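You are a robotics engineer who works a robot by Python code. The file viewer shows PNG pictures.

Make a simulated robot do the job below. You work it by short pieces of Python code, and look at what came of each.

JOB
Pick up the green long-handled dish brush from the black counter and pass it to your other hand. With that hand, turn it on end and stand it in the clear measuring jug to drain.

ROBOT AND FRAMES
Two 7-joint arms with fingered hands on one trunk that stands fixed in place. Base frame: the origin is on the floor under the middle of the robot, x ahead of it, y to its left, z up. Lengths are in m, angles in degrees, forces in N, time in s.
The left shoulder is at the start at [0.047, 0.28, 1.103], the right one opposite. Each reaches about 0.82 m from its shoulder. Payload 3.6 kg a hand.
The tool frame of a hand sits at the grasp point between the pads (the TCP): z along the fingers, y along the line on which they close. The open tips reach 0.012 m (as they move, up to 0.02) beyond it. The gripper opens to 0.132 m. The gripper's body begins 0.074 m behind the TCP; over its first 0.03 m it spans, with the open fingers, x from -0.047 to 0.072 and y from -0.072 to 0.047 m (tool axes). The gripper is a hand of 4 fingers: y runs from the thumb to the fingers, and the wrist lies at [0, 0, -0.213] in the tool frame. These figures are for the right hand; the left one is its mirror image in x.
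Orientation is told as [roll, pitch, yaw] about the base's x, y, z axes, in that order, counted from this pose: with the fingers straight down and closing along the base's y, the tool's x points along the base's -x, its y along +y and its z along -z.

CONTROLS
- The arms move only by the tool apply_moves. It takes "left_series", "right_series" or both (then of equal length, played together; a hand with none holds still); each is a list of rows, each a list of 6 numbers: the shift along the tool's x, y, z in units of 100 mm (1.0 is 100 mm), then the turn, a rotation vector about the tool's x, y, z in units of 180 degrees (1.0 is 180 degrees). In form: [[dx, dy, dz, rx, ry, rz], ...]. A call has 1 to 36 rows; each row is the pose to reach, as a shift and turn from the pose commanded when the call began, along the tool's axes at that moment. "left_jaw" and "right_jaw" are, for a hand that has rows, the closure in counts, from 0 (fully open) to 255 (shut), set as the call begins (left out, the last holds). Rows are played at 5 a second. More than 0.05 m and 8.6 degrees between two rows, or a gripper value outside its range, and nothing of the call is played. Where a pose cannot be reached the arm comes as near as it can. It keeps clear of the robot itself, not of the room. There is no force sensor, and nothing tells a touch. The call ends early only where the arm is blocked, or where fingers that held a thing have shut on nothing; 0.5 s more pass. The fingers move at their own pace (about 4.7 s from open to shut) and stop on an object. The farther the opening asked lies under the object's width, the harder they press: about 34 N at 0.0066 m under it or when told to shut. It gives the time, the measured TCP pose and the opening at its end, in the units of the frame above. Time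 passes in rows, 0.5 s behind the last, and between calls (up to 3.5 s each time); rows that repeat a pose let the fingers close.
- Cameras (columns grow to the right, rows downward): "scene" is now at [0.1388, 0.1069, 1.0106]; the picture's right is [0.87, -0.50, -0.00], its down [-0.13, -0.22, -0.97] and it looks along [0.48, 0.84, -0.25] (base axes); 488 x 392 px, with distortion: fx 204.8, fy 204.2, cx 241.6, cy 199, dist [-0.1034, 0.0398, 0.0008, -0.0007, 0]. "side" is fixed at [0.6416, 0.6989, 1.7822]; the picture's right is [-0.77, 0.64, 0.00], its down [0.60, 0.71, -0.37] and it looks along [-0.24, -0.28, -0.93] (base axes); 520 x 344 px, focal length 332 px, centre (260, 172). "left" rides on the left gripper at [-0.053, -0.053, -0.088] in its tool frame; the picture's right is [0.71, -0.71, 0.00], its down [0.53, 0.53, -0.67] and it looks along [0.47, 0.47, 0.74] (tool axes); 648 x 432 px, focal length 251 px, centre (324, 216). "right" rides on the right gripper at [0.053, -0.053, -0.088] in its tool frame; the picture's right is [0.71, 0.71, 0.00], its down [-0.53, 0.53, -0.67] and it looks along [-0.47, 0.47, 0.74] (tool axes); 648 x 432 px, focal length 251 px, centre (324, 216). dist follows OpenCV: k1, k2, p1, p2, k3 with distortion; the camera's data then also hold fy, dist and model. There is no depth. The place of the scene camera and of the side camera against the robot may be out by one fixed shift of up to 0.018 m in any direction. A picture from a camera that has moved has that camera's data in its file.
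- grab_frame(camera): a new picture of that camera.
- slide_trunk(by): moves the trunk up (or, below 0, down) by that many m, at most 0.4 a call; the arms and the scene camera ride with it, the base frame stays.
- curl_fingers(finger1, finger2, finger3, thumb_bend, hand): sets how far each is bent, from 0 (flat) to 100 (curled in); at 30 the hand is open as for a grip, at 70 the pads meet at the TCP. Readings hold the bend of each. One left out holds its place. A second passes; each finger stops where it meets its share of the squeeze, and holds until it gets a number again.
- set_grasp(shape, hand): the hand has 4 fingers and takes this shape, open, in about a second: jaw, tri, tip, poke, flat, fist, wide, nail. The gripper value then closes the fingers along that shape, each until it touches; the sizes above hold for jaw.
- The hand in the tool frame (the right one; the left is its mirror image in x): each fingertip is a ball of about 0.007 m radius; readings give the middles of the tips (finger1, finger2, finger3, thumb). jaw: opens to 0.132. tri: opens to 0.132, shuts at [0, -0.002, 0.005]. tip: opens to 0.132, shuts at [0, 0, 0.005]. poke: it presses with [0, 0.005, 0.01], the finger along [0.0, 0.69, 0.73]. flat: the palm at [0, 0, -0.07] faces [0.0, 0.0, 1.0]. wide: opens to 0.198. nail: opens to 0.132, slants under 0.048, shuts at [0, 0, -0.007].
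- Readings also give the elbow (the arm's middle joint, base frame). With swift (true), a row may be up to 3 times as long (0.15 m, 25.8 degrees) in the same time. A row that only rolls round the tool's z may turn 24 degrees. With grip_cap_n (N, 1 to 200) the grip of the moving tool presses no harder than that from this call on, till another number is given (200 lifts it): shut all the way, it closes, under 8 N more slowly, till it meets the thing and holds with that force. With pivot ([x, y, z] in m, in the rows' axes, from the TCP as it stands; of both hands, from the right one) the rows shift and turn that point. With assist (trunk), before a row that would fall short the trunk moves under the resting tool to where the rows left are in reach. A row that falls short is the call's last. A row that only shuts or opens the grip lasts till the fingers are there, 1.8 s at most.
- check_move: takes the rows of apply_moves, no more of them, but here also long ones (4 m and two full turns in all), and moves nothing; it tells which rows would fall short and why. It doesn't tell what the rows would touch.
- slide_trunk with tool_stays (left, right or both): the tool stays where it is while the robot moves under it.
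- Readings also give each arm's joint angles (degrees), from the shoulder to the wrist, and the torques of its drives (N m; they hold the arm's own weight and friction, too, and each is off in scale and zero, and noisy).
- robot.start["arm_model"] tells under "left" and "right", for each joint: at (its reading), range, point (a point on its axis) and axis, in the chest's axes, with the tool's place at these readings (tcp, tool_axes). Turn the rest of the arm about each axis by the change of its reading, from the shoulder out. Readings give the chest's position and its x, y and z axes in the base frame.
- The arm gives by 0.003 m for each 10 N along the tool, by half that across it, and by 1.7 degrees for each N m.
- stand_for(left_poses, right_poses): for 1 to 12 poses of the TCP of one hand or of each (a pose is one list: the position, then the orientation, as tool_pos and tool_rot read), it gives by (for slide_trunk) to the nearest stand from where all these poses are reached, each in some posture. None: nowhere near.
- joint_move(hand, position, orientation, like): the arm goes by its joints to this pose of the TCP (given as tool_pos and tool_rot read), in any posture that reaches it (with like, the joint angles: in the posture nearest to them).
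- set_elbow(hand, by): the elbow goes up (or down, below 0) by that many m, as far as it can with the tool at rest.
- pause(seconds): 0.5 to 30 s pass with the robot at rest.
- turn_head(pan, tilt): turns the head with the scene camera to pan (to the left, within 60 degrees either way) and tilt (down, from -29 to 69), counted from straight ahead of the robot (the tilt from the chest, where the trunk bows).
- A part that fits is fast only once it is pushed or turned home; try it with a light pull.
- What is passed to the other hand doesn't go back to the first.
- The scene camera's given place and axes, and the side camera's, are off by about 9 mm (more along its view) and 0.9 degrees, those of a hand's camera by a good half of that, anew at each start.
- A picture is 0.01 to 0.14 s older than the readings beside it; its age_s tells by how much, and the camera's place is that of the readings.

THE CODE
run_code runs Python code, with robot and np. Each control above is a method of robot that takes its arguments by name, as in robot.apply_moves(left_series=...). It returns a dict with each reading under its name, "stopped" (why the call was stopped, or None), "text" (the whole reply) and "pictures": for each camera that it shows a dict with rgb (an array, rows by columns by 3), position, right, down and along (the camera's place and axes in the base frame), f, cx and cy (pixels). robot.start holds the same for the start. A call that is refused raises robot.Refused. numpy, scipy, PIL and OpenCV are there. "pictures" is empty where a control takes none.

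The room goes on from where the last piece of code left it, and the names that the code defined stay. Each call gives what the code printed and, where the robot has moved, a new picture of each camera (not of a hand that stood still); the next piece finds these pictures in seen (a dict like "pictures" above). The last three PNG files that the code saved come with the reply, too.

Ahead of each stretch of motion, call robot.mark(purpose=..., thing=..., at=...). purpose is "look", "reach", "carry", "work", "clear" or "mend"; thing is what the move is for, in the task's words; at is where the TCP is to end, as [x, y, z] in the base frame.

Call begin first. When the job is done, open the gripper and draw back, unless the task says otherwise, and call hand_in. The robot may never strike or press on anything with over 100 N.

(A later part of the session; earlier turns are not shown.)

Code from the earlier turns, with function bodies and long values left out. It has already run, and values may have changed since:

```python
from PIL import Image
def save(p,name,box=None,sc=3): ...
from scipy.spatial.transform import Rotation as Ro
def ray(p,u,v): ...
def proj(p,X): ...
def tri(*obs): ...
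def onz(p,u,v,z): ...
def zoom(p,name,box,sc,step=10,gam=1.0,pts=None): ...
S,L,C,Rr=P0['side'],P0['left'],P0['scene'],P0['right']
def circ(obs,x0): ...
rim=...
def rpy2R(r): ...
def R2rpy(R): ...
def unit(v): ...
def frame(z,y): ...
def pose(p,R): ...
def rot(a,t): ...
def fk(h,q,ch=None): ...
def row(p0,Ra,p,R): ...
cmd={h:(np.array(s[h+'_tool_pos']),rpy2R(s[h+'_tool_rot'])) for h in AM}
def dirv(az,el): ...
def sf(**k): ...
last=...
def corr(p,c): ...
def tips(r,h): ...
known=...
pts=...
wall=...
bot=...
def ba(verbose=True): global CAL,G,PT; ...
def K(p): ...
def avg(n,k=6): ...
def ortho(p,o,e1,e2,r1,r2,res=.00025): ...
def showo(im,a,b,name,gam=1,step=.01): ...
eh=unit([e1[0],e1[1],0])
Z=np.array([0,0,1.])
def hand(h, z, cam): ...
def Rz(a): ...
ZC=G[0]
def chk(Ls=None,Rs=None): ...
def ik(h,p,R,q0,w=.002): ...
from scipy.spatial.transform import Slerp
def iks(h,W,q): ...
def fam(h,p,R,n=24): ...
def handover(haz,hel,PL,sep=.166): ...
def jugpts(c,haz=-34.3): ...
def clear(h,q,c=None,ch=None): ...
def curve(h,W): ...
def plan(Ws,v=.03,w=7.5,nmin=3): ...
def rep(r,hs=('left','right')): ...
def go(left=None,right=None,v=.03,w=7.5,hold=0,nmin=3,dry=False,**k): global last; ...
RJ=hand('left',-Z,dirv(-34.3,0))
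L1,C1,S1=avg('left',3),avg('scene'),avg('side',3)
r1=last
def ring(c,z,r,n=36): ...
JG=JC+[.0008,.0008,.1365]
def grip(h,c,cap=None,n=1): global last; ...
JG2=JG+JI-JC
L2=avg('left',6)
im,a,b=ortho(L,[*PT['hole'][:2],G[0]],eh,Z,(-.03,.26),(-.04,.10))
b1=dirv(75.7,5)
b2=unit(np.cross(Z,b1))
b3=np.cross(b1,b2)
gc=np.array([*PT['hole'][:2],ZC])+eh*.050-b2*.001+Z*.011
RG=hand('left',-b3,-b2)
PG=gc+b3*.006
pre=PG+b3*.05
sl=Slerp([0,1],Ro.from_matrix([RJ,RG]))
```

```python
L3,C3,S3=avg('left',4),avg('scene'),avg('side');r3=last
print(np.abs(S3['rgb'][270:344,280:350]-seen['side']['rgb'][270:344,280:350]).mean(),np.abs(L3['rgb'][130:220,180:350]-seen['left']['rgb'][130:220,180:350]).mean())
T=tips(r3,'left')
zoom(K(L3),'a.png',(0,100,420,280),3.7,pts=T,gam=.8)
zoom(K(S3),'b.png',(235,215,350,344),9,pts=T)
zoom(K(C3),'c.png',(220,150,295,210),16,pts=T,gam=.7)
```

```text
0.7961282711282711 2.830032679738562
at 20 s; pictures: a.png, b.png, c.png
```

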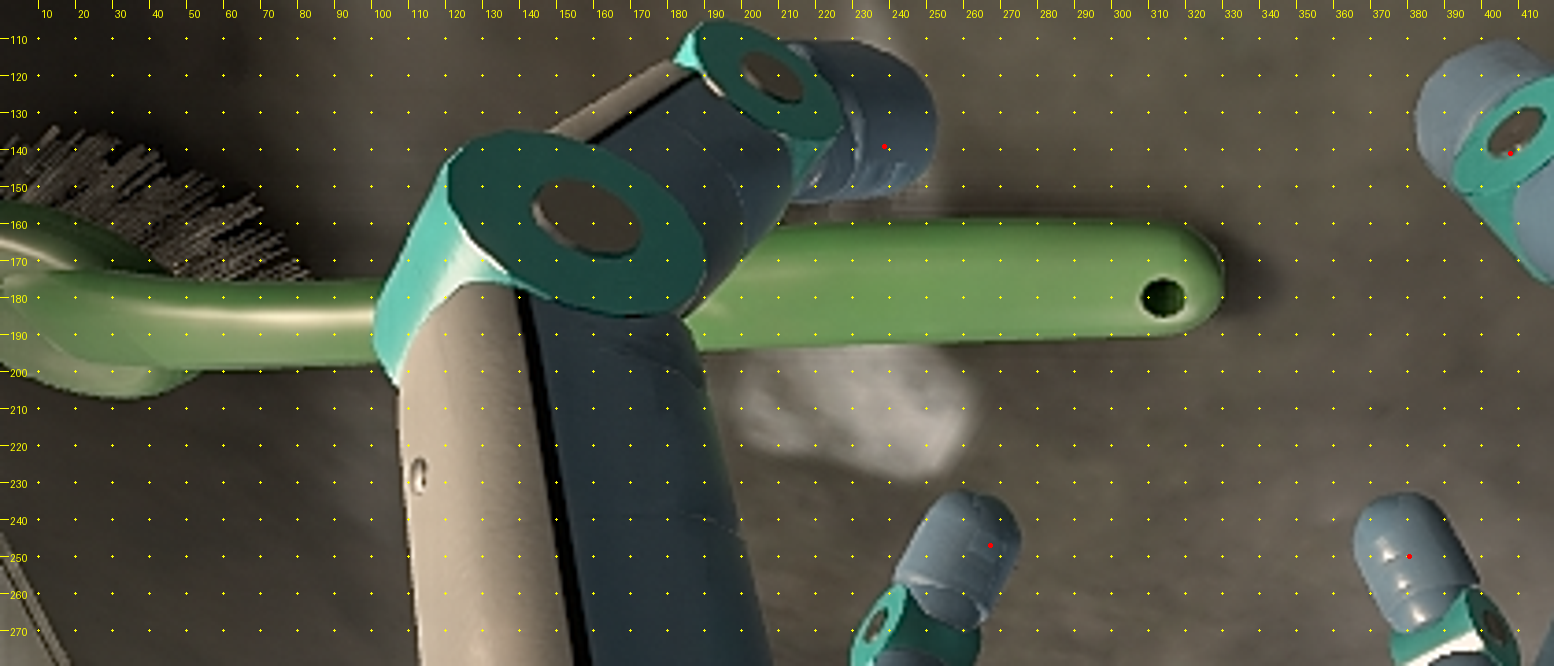

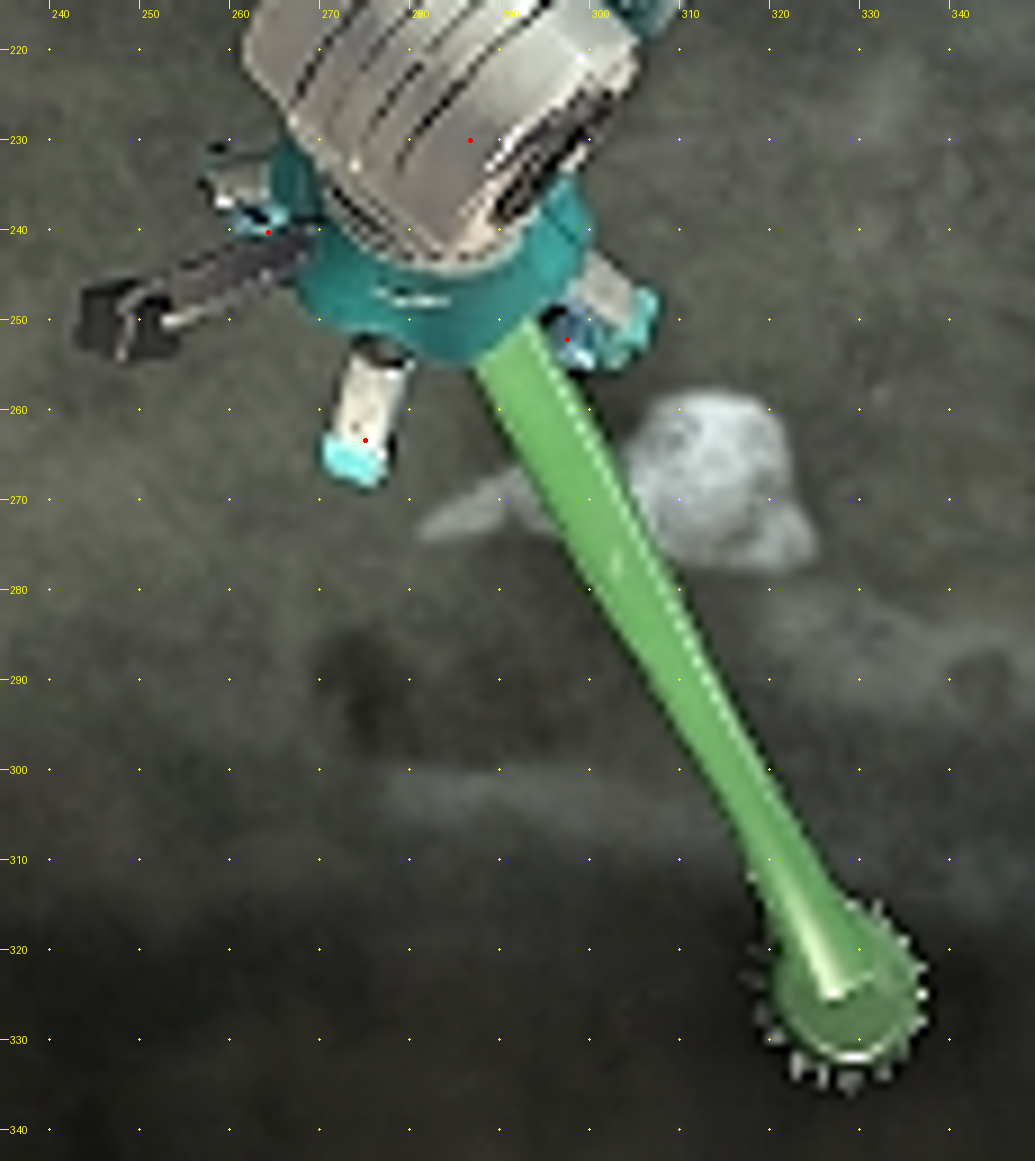

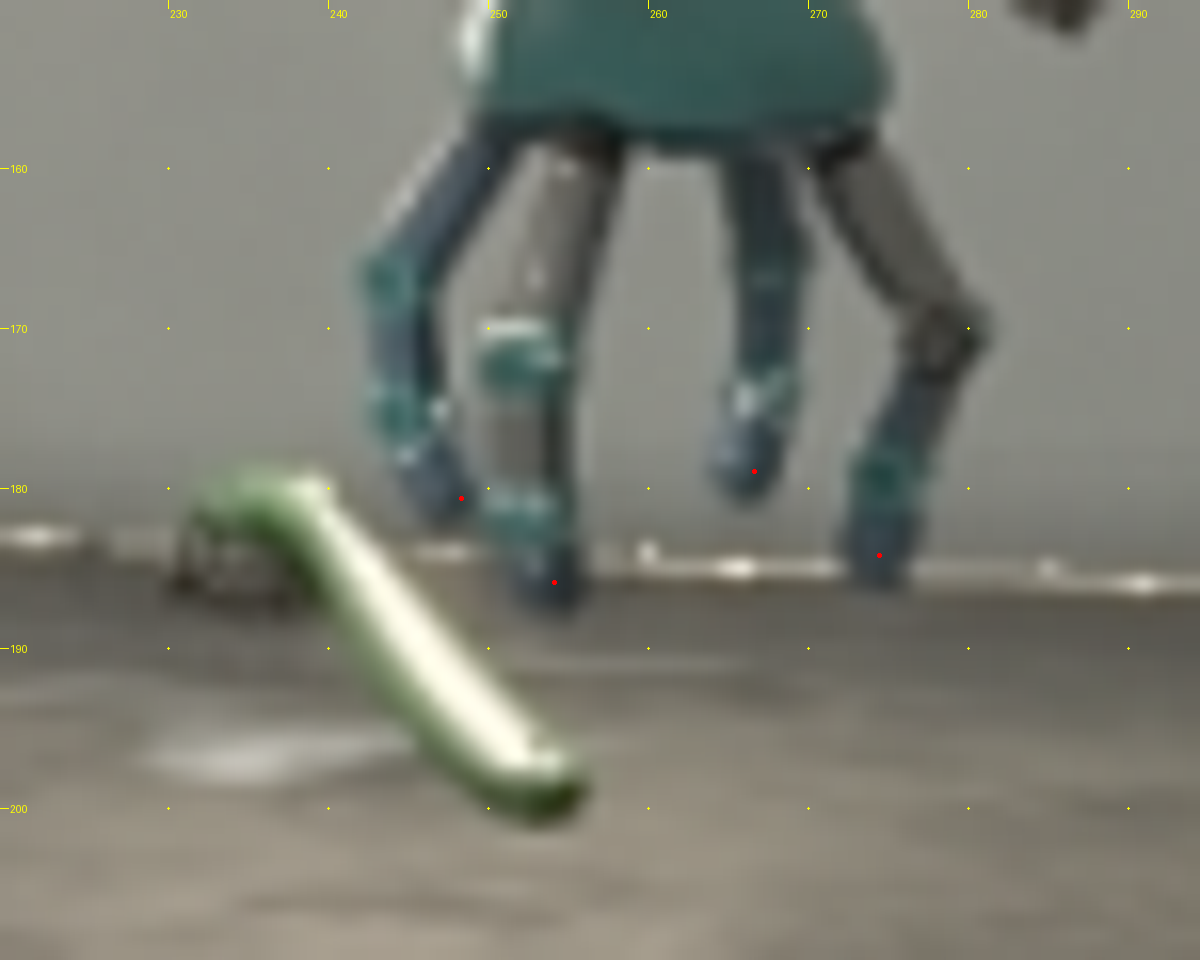

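```python
ho,e=tri((K(L3),313.8,180),(K(C3),253.3,196.3));print('hole',ho,e,onz(K(L3),313.8,180,.8345))
he,e=tri((K(S3),328.3,324.5),(K(C3),235,179.8));print('head',he,e,onz(K(S3),328.3,324.5,.8516))
e1=unit(he-ho);eh=unit([e1[0],e1[1],0]);e2=np.cross(Z,eh);print(np.linalg.norm(he-ho),np.degrees(np.arctan2(e1[1],e1[0])))
def mids(p,o,e1,e2,ss,half=.03):
    im,a,b=ortho(p,o,e1,e2,(-.03,.26),(-half,half));g=im[...,1]-im[...,0]
    out={}
    for sx in ss:
        i=np.argmin(abs(a-sx));col=g[:,i-6:i+7].mean(1);base=np.median(np.r_[col[:15],col[-15:]]);m=b[col>base+(col.max()-base)*.4]
        out[sx]=((m.max()+m.min())/2,m.max()-m.min())
    return out,(im,a,b)
ss=[.02,.03,.04,.05,.06,.07,.15,.16,.17]
mL,oL=mids(L3,ho,e1,e2,ss);mS,oS=mids(S3,ho,e1,e2,ss)
n3=np.cross(e1,e2)
for sx in ss:
    A=[];B=[]
    for p,m in((L3,mL),(S3,mS)):
        c=K(p)['position']-ho;c2=np.array([c@e2,c@n3]);d=np.array([m[sx][0],0])-c2;nn=np.array([-d[1],d[0]]);A.append(nn);B.append(nn@c2)
    y,z=np.linalg.solve(A,B);X=ho+e1*sx+e2*y+n3*z
    print(sx,X.round(4),'lat',round(y,4),'h',round(X[2]-ZC,4),'w',round(mL[sx][1],4),round(mS[sx][1],4))
Image.fromarray(np.vstack([np.array(showo(*oL,None,.8)),np.array(showo(*oS,None))])).save('a.png')
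# counter height check from the pale patch
for z in [.816,.818,.820,.822,.824]:
    o=onz(K(S3),313,267,ZC);o[2]=z
    A=ortho(L3,o,eh,e2,(-.03,.035),(-.012,.035),.001)[0].mean(2);B=ortho(S3,o,eh,e2,(-.03,.035),(-.012,.035),.001)[0].mean(2)
    print(z,np.corrcoef(A.ravel(),B.ravel())[0,1].round(3))
```

```text
hole [0.4771 0.6436 0.8336] [0.0014, 0.0014] [0.479  0.6423 0.8345]
head [0.5219 0.8497 0.8542] [0.0039, 0.0039] [0.525  0.8481 0.8516]
0.21191651658141236 77.73638042837345
0.02 [0.4671 0.6694 0.8025] lat 0.0153 h -0.0179 w 0.0255 0.0395
0.03 [0.4696 0.6791 0.8037] lat 0.0149 h -0.0167 w 0.026 0.0403
0.04 [0.4827 0.6846 0.8228] lat 0.0032 h 0.0024 w 0.0253 0.026
0.05 [0.4851 0.6942 0.8243] lat 0.0029 h 0.0039 w 0.0253 0.0255
0.06 [0.4871 0.704  0.8247] lat 0.0031 h 0.0043 w 0.025 0.0258
0.07 [0.49   0.7132 0.829 ] lat 0.0022 h 0.0086 w 0.0233 0.025
0.15 [0.5094 0.7893 0.8489] lat -0.0006 h 0.0285 w 0.0178 0.0175
0.16 [0.5111 0.7995 0.8455] lat -0.0001 h 0.0251 w 0.0195 0.0183
0.17 [0.5136 0.8092 0.8464] lat -0.0005 h 0.026 w 0.0193 0.019
0.816 0.881
0.818 0.877
0.82 0.839
0.822 0.781
0.824 0.708
at 20 s; pictures: a.png
```

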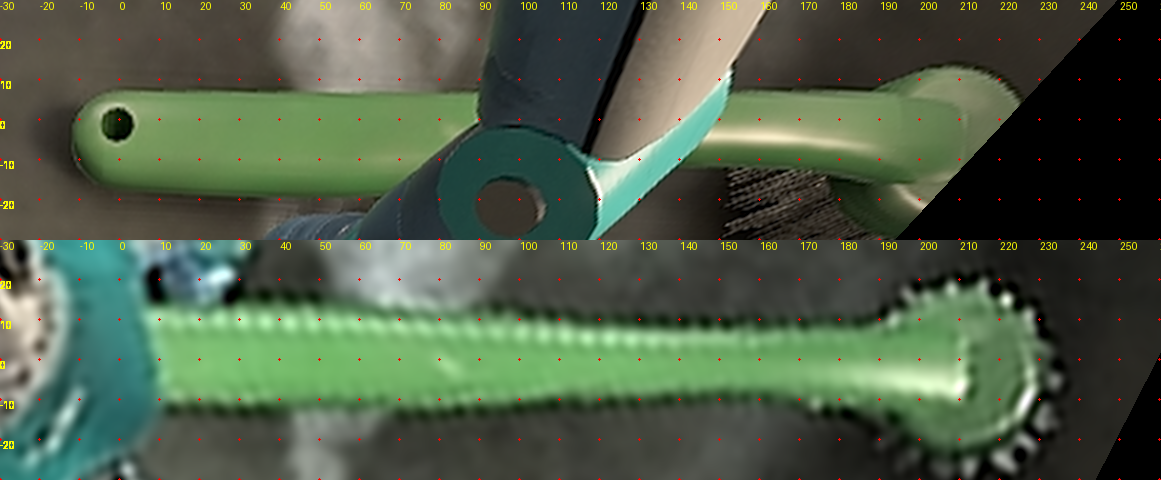

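```python
T1=tips(r1,'left');T3=tips(r3,'left')
known+=[(S1,T1[0],313,192.3,.8),(S1,T1[1],354.3,189,.8),(C1,T1[0],228.7,150.3,.6),(C1,T1[3],222.5,152.2,.6),(C1,T1[1],190.5,151,.8),
(C3,T3[0],266.2,178.6,.6),(C3,T3[1],247.2,180.3,.8),(C3,T3[2],253.9,185.6,.6),(C3,T3[3],274.4,184.2,.6)]
rim+=[(L1,208,145),(L1,222,94),(L1,257,62),(L1,316,47.5),(L1,378,64.5),(L1,411,97),(L1,426,147),(L1,412,196),(L1,380,227),(L1,256,227),(L1,222,194)]
bot+=[(L1,271,90),(L1,320,141),(L1,369.7,90),(L1,320,32.5),(L1,286,126),(L1,355,126)]
pts['crumb'][1].append((L1,281,216,.6))
pts['head'][1].append((L2,59.8,342.7,1))
pts['hole2']=(ho,[(L3,313.8,180,.6),(C3,253.3,196.3,.8)])
pts['head2']=(he,[(S3,328.3,324.5,.8),(C3,235,179.8,1),(L3,10,184,3)])
wall+=[(L2,30,335),(L2,66,362)]
ba()
ho,he=PT['hole2'],PT['head2'];e1=unit(he-ho);eh=unit([e1[0],e1[1],0]);e2=np.cross(Z,eh);n3=np.cross(e1,e2);print(np.linalg.norm(he-ho),np.degrees(np.arctan2(e1[1],e1[0])))
ss=[.04,.05,.06,.07,.08,.09,.10,.12,.14,.16,.17]
mL,oL=mids(L3,ho,e1,e2,ss);mS,oS=mids(S3,ho,e1,e2,ss)
oC=ortho(C3,[*ho[:2],G[0]],eh,Z,(-.03,.26),(-.02,.06))
for sx in ss:
    A=[];B=[]
    for p,m in((L3,mL),(S3,mS)):
        c=K(p)['position']-ho;c2=np.array([c@e2,c@n3]);d=np.array([m[sx][0],0])-c2;nn=np.array([-d[1],d[0]]);A.append(nn);B.append(nn@c2)
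    y,z=np.linalg.solve(A,B);X=ho+e1*sx+e2*y+n3*z
    print(sx,X.round(4),'lat',round(y,4),'latS',round(mS[sx][0],4),'h',round(X[2]-G[0],4),'w',round(mL[sx][1],4),round(mS[sx][1],4))
Image.fromarray(np.vstack([np.array(showo(*oL,None,.8)),np.array(showo(*oS,None)),np.array(showo(*oC,None,.7))])).save('a.png')
```

```text
scene [-0.0121  0.0062 -0.0222 -0.018  -0.0003  0.0179]
side [ 0.0101 -0.0044  0.0093  0.0004 -0.0023 -0.0095]
left [ 0.0017  0.001  -0.0025 -0.0022 -0.0031  0.0009]
right [ 0.0024 -0.0009  0.0033 -0.0048 -0.013  -0.0009]
zc,edge,wall,ang,jx,jy,zr,rr,rb [0.8196 0.4521 1.0485 0.7834 0.2924 0.5731 0.9651 0.0585 0.0485] [0.0011 0.0009 0.0025 0.0025 0.0006 0.0006 0.0008 0.0003 0.0004]
hole [0.4835 0.5834 0.8339] [0.0011 0.0014 0.0024]
head [0.537  0.7909 0.8518] [0.0014 0.0021 0.0019]
crumb [0.191  0.7121 0.8204] [0.0012 0.0013 0.0014]
hend [0.3688 0.5218 0.8511] [0.0017 0.002  0.0028]
spout [0.2335 0.6135 0.9639] [0.0028 0.0024 0.0036]
cl1 [ 0.8373 -0.1798  0.8216] [0.003  0.0021 0.0015]
cl2 [0.6584 0.0042 0.8216] [0.0021 0.0016 0.0015]
cl3 [0.8484 0.182  0.8217] [0.0026 0.0018 0.0014]
hole2 [0.478  0.6429 0.8329] [0.0016 0.001  0.0024]
head2 [0.5268 0.8489 0.8523] [0.0015 0.0025 0.0024]
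  res scene [-1.3  0.7 -1.8 -1.8 -0.   1.8]
  res right [ 0.8 -0.3  0.8 -0.8 -2.2 -0.1]
  res kright [-3.1 -1. ]
  res kright [2.1 1.6]
  res head2scene [1.5 0.2]
  res bot [-0.3  0.6  0.1  0.4 -0.3  0.5  0.6  0.4  0.1  0.2 -0.3 -0.1  0.3  0.   0.2 -1.7  0.2 -1.2 -0.4 -0.7 -0.1 -0.6  0.7 -0.1 -0.3]
0.21255205819145861 76.68448339240362
0.04 [0.484  0.6835 0.8252] lat 0.0035 latS 0.0019 h 0.0056 w 0.0255 0.0263
0.05 [0.4865 0.6931 0.8267] lat 0.0033 latS 0.0018 h 0.007 w 0.0253 0.0255
0.06 [0.4863 0.705  0.8102] lat 0.0063 latS 0.0021 h -0.0094 w 0.039 0.0258
0.07 [0.4911 0.7123 0.8301] lat 0.0032 latS 0.0019 h 0.0105 w 0.0245 0.0253
0.08 [0.4948 0.7207 0.8407] lat 0.0016 latS 0.0016 h 0.0211 w 0.0153 0.0248
0.09 [0.4937 0.7337 0.8148] lat 0.0056 latS 0.0018 h -0.0048 w 0.0398 0.0235
0.1 [0.4945 0.745  0.8034] lat 0.0074 latS 0.0018 h -0.0162 w 0.031 0.022
0.12 [0.4982 0.7652 0.7983] lat 0.0086 latS 0.0019 h -0.0214 w 0.0223 0.0188
0.14 [0.5068 0.7805 0.8341] lat 0.0037 latS 0.002 h 0.0145 w 0.01 0.0175
0.16 [0.5124 0.7985 0.8478] lat 0.0023 latS 0.0024 h 0.0282 w 0.0195 0.0183
0.17 [0.5145 0.8082 0.8482] lat 0.0025 latS 0.0025 h 0.0286 w 0.0193 0.019
at 20 s; pictures: a.png
```

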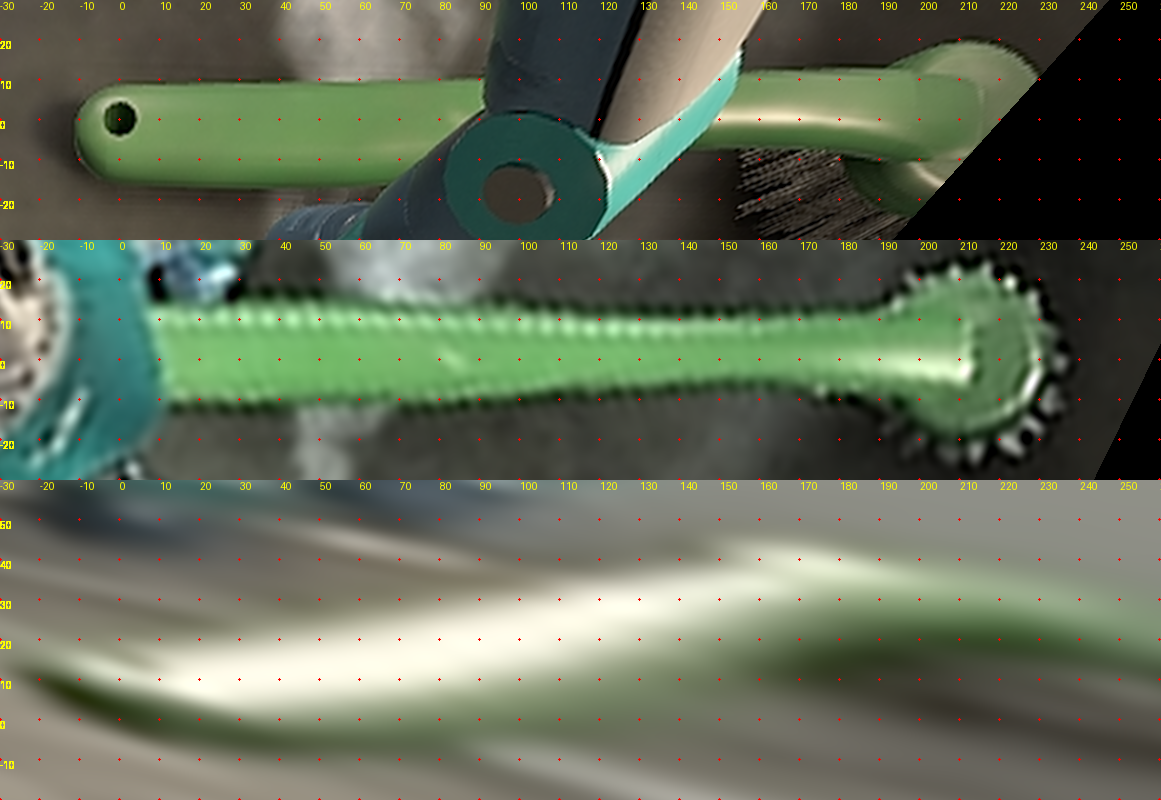

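```python
ZC=G[0]
b1=dirv(76.7,6);b2=unit(np.cross(Z,b1));b3=np.cross(b1,b2)
gc=np.array([*ho[:2],ZC])+eh*.060+b2*.002+Z*.0095
RG=hand('left',-b3,-b2);PG=gc+b3*.0055;print(PG)
robot.mark(purpose='reach',thing='green dish brush',at=PG.tolist())
go(left=[(PG+b3*.028-eh*.006,RG),(PG,RG)],v=.016)
L4,C4,S4=avg('left',3),avg('scene'),avg('side',3);r4=last;T=np.vstack([tips(last,'left'),gc])
zoom(K(L4),'a.png',(120,80,520,330),3.7,pts=T,gam=.8)
zoom(K(C4),'b.png',(215,160,290,215),16,pts=T,gam=.7)
```

```text
[0.48974715 0.70118071 0.83458704]
11 rows; every row is in reach
stopped None clock 22.0 chest [0.0117, 0.0008, 1.0967]
left pos [0.4898, 0.7019, 0.8366] err mm [0.1 0.7 2. ] deg 0.2 w 0.0795 elbow [0.2413, 0.5264, 1.0793]
   q [62.2, 69.8, -62.8, 31.0, -89.8, 79.1, -84.4] tq [11.88, 8.22, 3.13, -0.73, -0.05, -0.05, -0.04]
   tips [[-0.0472, -0.0002, 0.0049], [0.0001, 0.0458, 0.006], [0.0473, 0.0008, 0.0051], [0.0004, -0.0469, 0.0044]] [46.0, 46.0, 46.0, 46.0]
  > left joints allow a turn about the tool's z of: [80.0, -250.0]
at 22 s; pictures: scene, left, side, a.png, b.png
```

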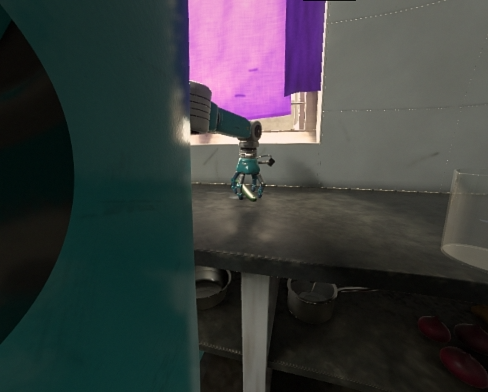

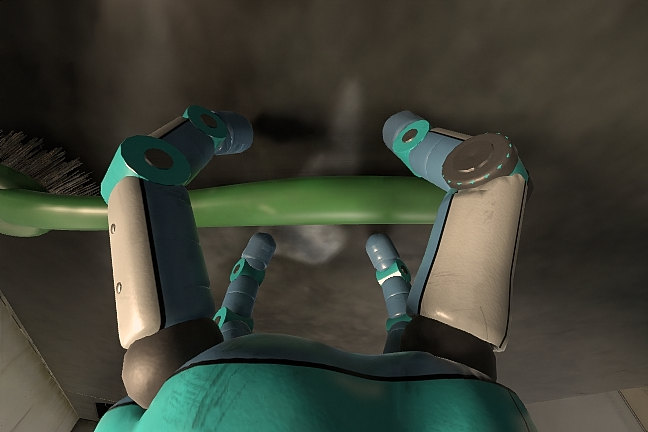

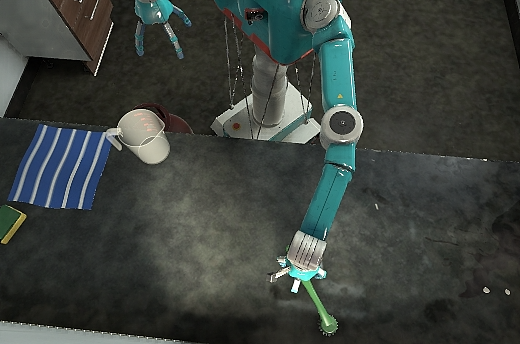

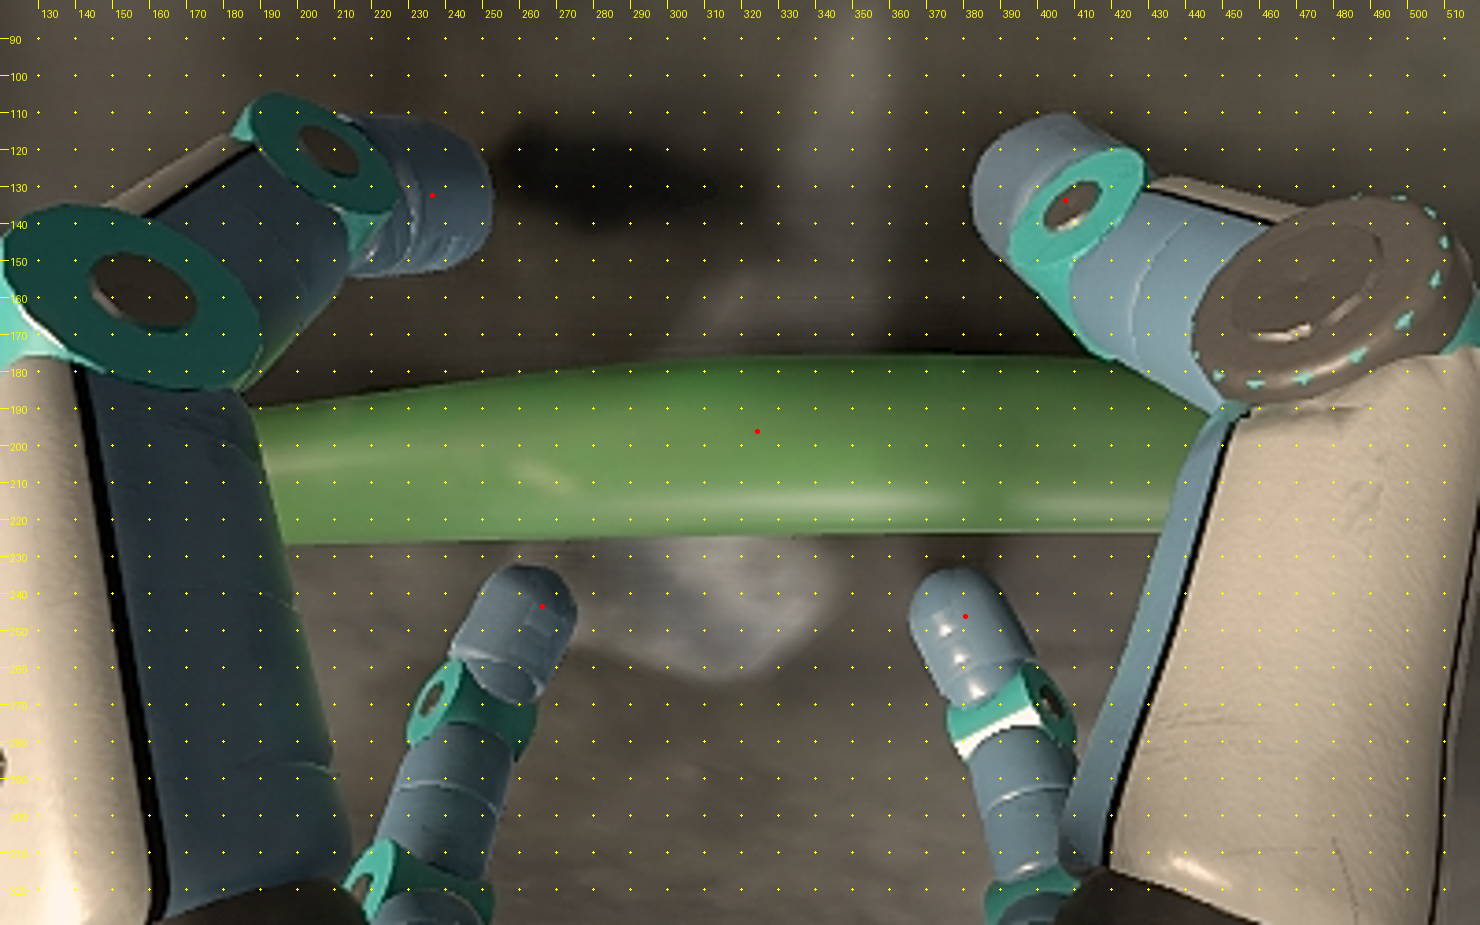

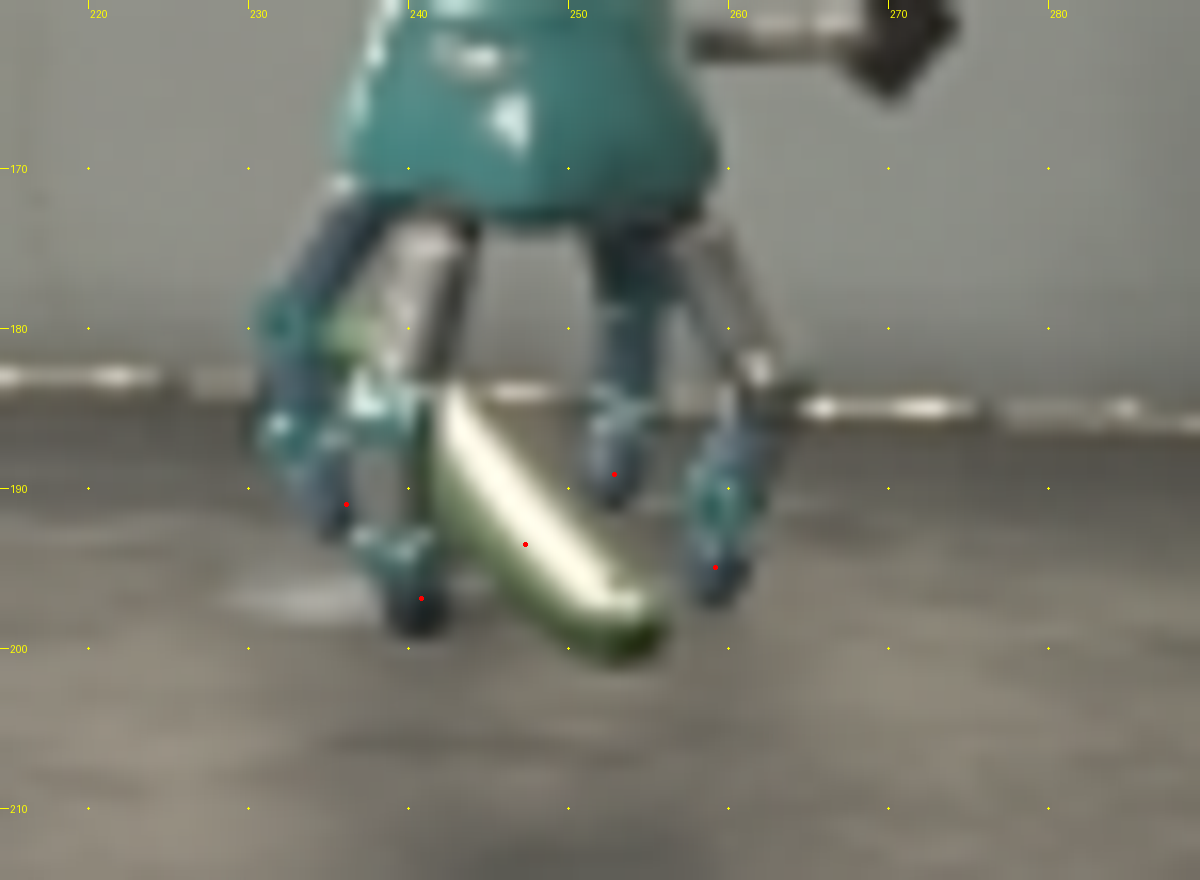

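```python
go(left=[(PG-b3*.0013+b2*.0005,RG)],nmin=2,hold=7,left_jaw=255,grip_cap_n=20);
```

```text
9 rows; every row is in reach
stopped None clock 26.5 chest [0.0118, 0.0009, 1.0966]
left pos [0.4892, 0.7008, 0.8345] err mm [-0.1 -0.6  1.2] deg 0.2 w 0.0123 elbow [0.2363, 0.5282, 1.0834]
   q [61.8, 70.2, -62.8, 32.0, -89.7, 78.9, -83.7] tq [11.91, 8.93, 3.66, -0.75, -0.04, -0.11, -0.06]
   tips [[-0.0043, 0.0003, 0.0014], [-0.0002, 0.0082, 0.0018], [0.0074, 0.0005, 0.0002], [-0.0005, -0.0077, 0.0028]] [72.0, 71.0, 71.0, 67.0]
  > left joints allow a turn about the tool's z of: [90.0, -250.0]
at 26 s; pictures: scene, left, side
```

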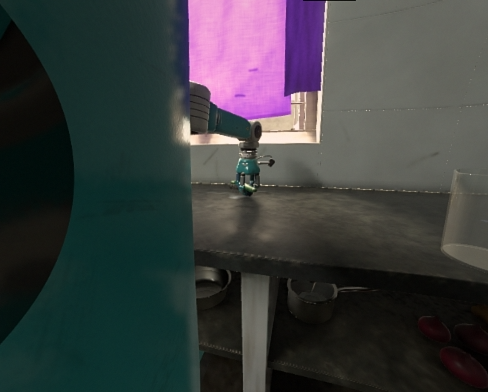

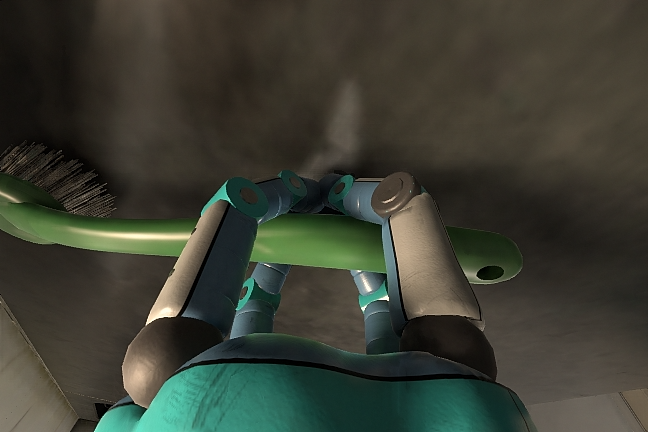

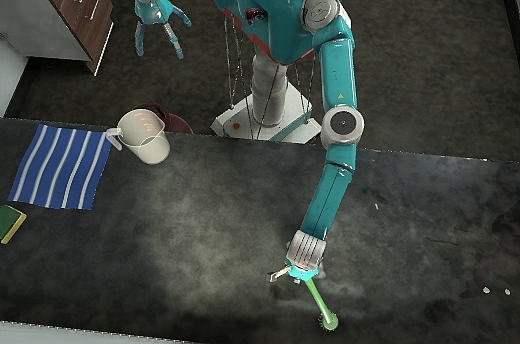

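```python
L5,C5,S5=avg('left',3),avg('scene'),avg('side',3);r5=last;T=tips(last,'left')
zoom(K(L5),'a.png',(0,120,560,370),2.8,step=20,pts=T,gam=.7)
zoom(K(C5),'b.png',(215,160,290,215),16,pts=T,gam=.7)
zoom(K(S5),'c.png',(260,240,350,344),9,pts=T)
ss=[.02,.03,.04,.05,.06,.07,.08,.09,.10,.11]
m4,o4=mids(L4,ho,e1,e2,ss,half=.017)
print({k:np.round(v,4).tolist() for k,v in m4.items()})
for sx in ss:
    c=K(L4)['position']-ho;c2=np.array([c@e2,c@n3]);d=np.array([m4[sx][0],0])-c2
    z=c2[1]+d[1]*(.003-c2[0])/d[0];X=ho+e1*sx+e2*.003+n3*z
    print(sx,'h',round(X[2]-ZC,4),'tool',((X-np.array(r5['left_tool_pos']))@rpy2R(r5['left_tool_rot'])).round(4))
```

```text
{0.02: [-0.0035, 0.027], 0.03: [-0.0021, 0.0268], 0.04: [-0.0022, 0.027], 0.05: [-0.0019, 0.0268], 0.06: [-0.0017, 0.027], 0.07: [-0.0014, 0.0268], 0.08: [-0.0005, 0.026], 0.09: [0.0003, 0.025], 0.1: [0.0013, 0.024], 0.11: [0.0023, 0.0225]}
0.02 h 0.0069 tool [ 0.0279 -0.0271  0.004 ]
0.03 h 0.0097 tool [ 0.0208 -0.02    0.0023]
0.04 h 0.0104 tool [ 0.0137 -0.0129  0.0025]
0.05 h 0.0118 tool [ 0.0067 -0.0059  0.0022]
0.06 h 0.0129 tool [-0.0004  0.0012  0.0021]
0.07 h 0.0143 tool [-0.0075  0.0083  0.0017]
0.08 h 0.0163 tool [-0.0146  0.0154  0.0007]
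0.09 h 0.0182 tool [-0.0216  0.0224 -0.0001]
0.1 h 0.0204 tool [-0.0287  0.0295 -0.0012]
0.11 h 0.0225 tool [-0.0358  0.0366 -0.0023]
at 26 s; pictures: a.png, b.png, c.png
```

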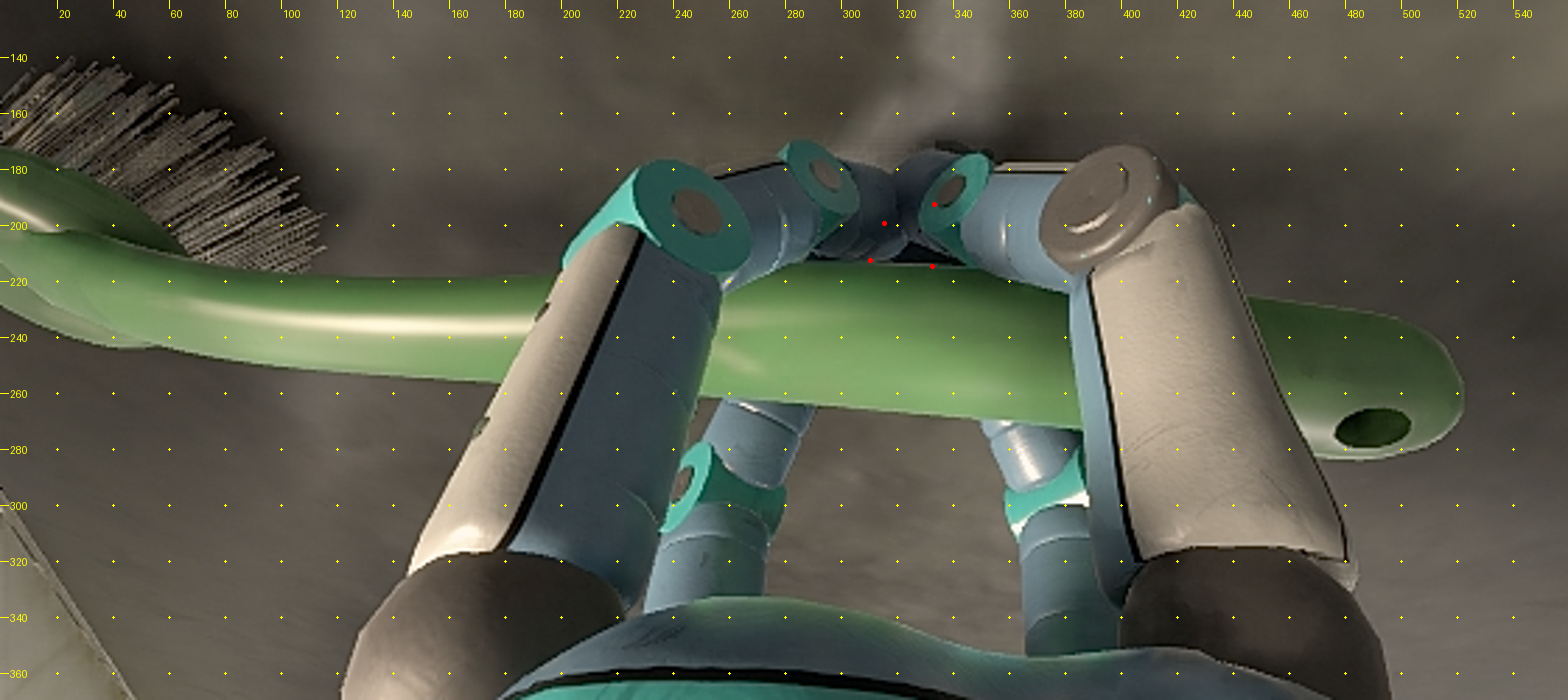

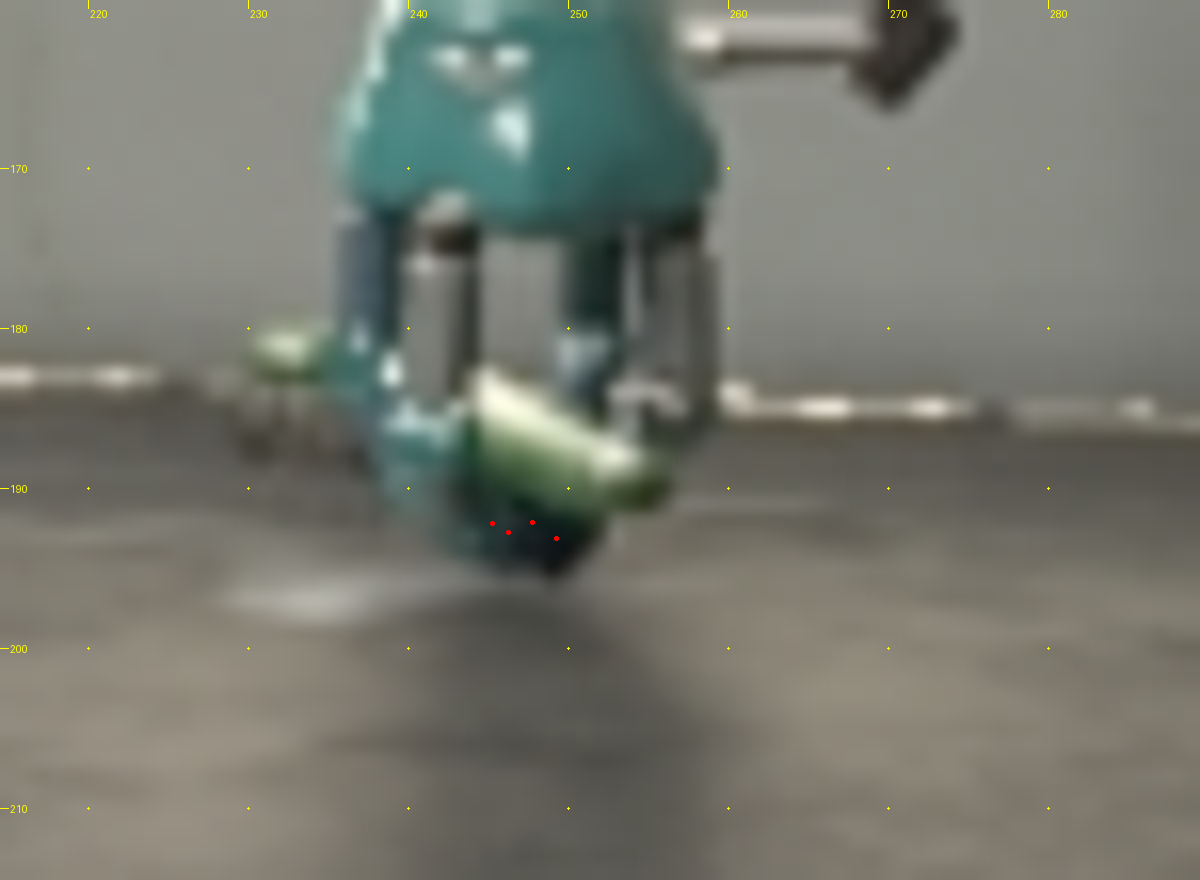

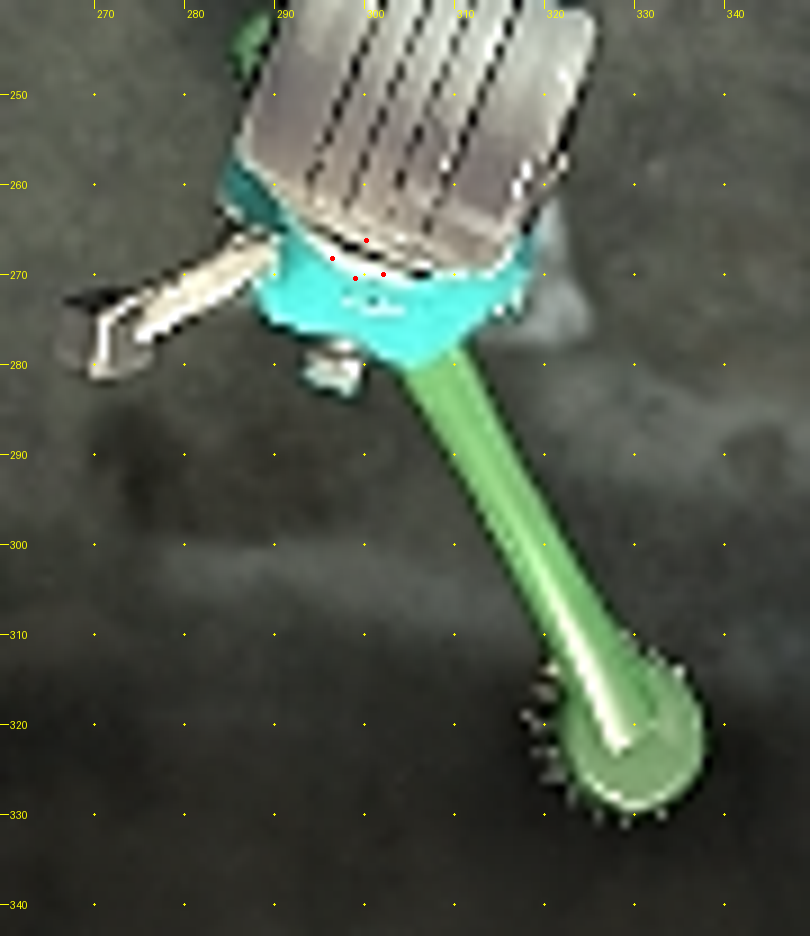

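```python
t_=cmd['left'][0]+Z*.03-eh*.008
robot.mark(purpose='carry',thing='green dish brush',at=t_.tolist())
go(left=[(t_,RG)],v=.012)
L6,C6=avg('left',3),avg('scene');r6=last
Image.fromarray(np.vstack([L5['rgb'][100:330,:560],L6['rgb'][100:330,:560]]).astype(np.uint8)).resize((1400,1150)).save('a.png')
zoom(K(C6),'b.png',(215,150,290,205),16,gam=.7)
```

```text
4 rows; every row is in reach
stopped None clock 27.8 chest [0.0118, 0.0009, 1.0966]
left pos [0.4857, 0.6934, 0.8632] err mm [-1.7 -0.2 -0.1] deg 0.3 w 0.0104 elbow [0.2205, 0.5389, 1.1011]
   q [62.5, 75.0, -62.5, 40.7, -89.7, 81.5, -79.0] tq [12.0, 8.72, 4.4, -1.14, -0.05, -0.02, -0.08]
   tips [[-0.0043, 0.0003, 0.0014], [-0.0002, 0.0069, 0.0022], [0.0062, 0.0001, 0.0008], [-0.0001, -0.0066, 0.0034]] [73.0, 71.0, 72.0, 68.0]
  > left joints allow a turn about the tool's z of: [90.0, -250.0]
at 28 s; pictures: scene, left, side, a.png, b.png
```

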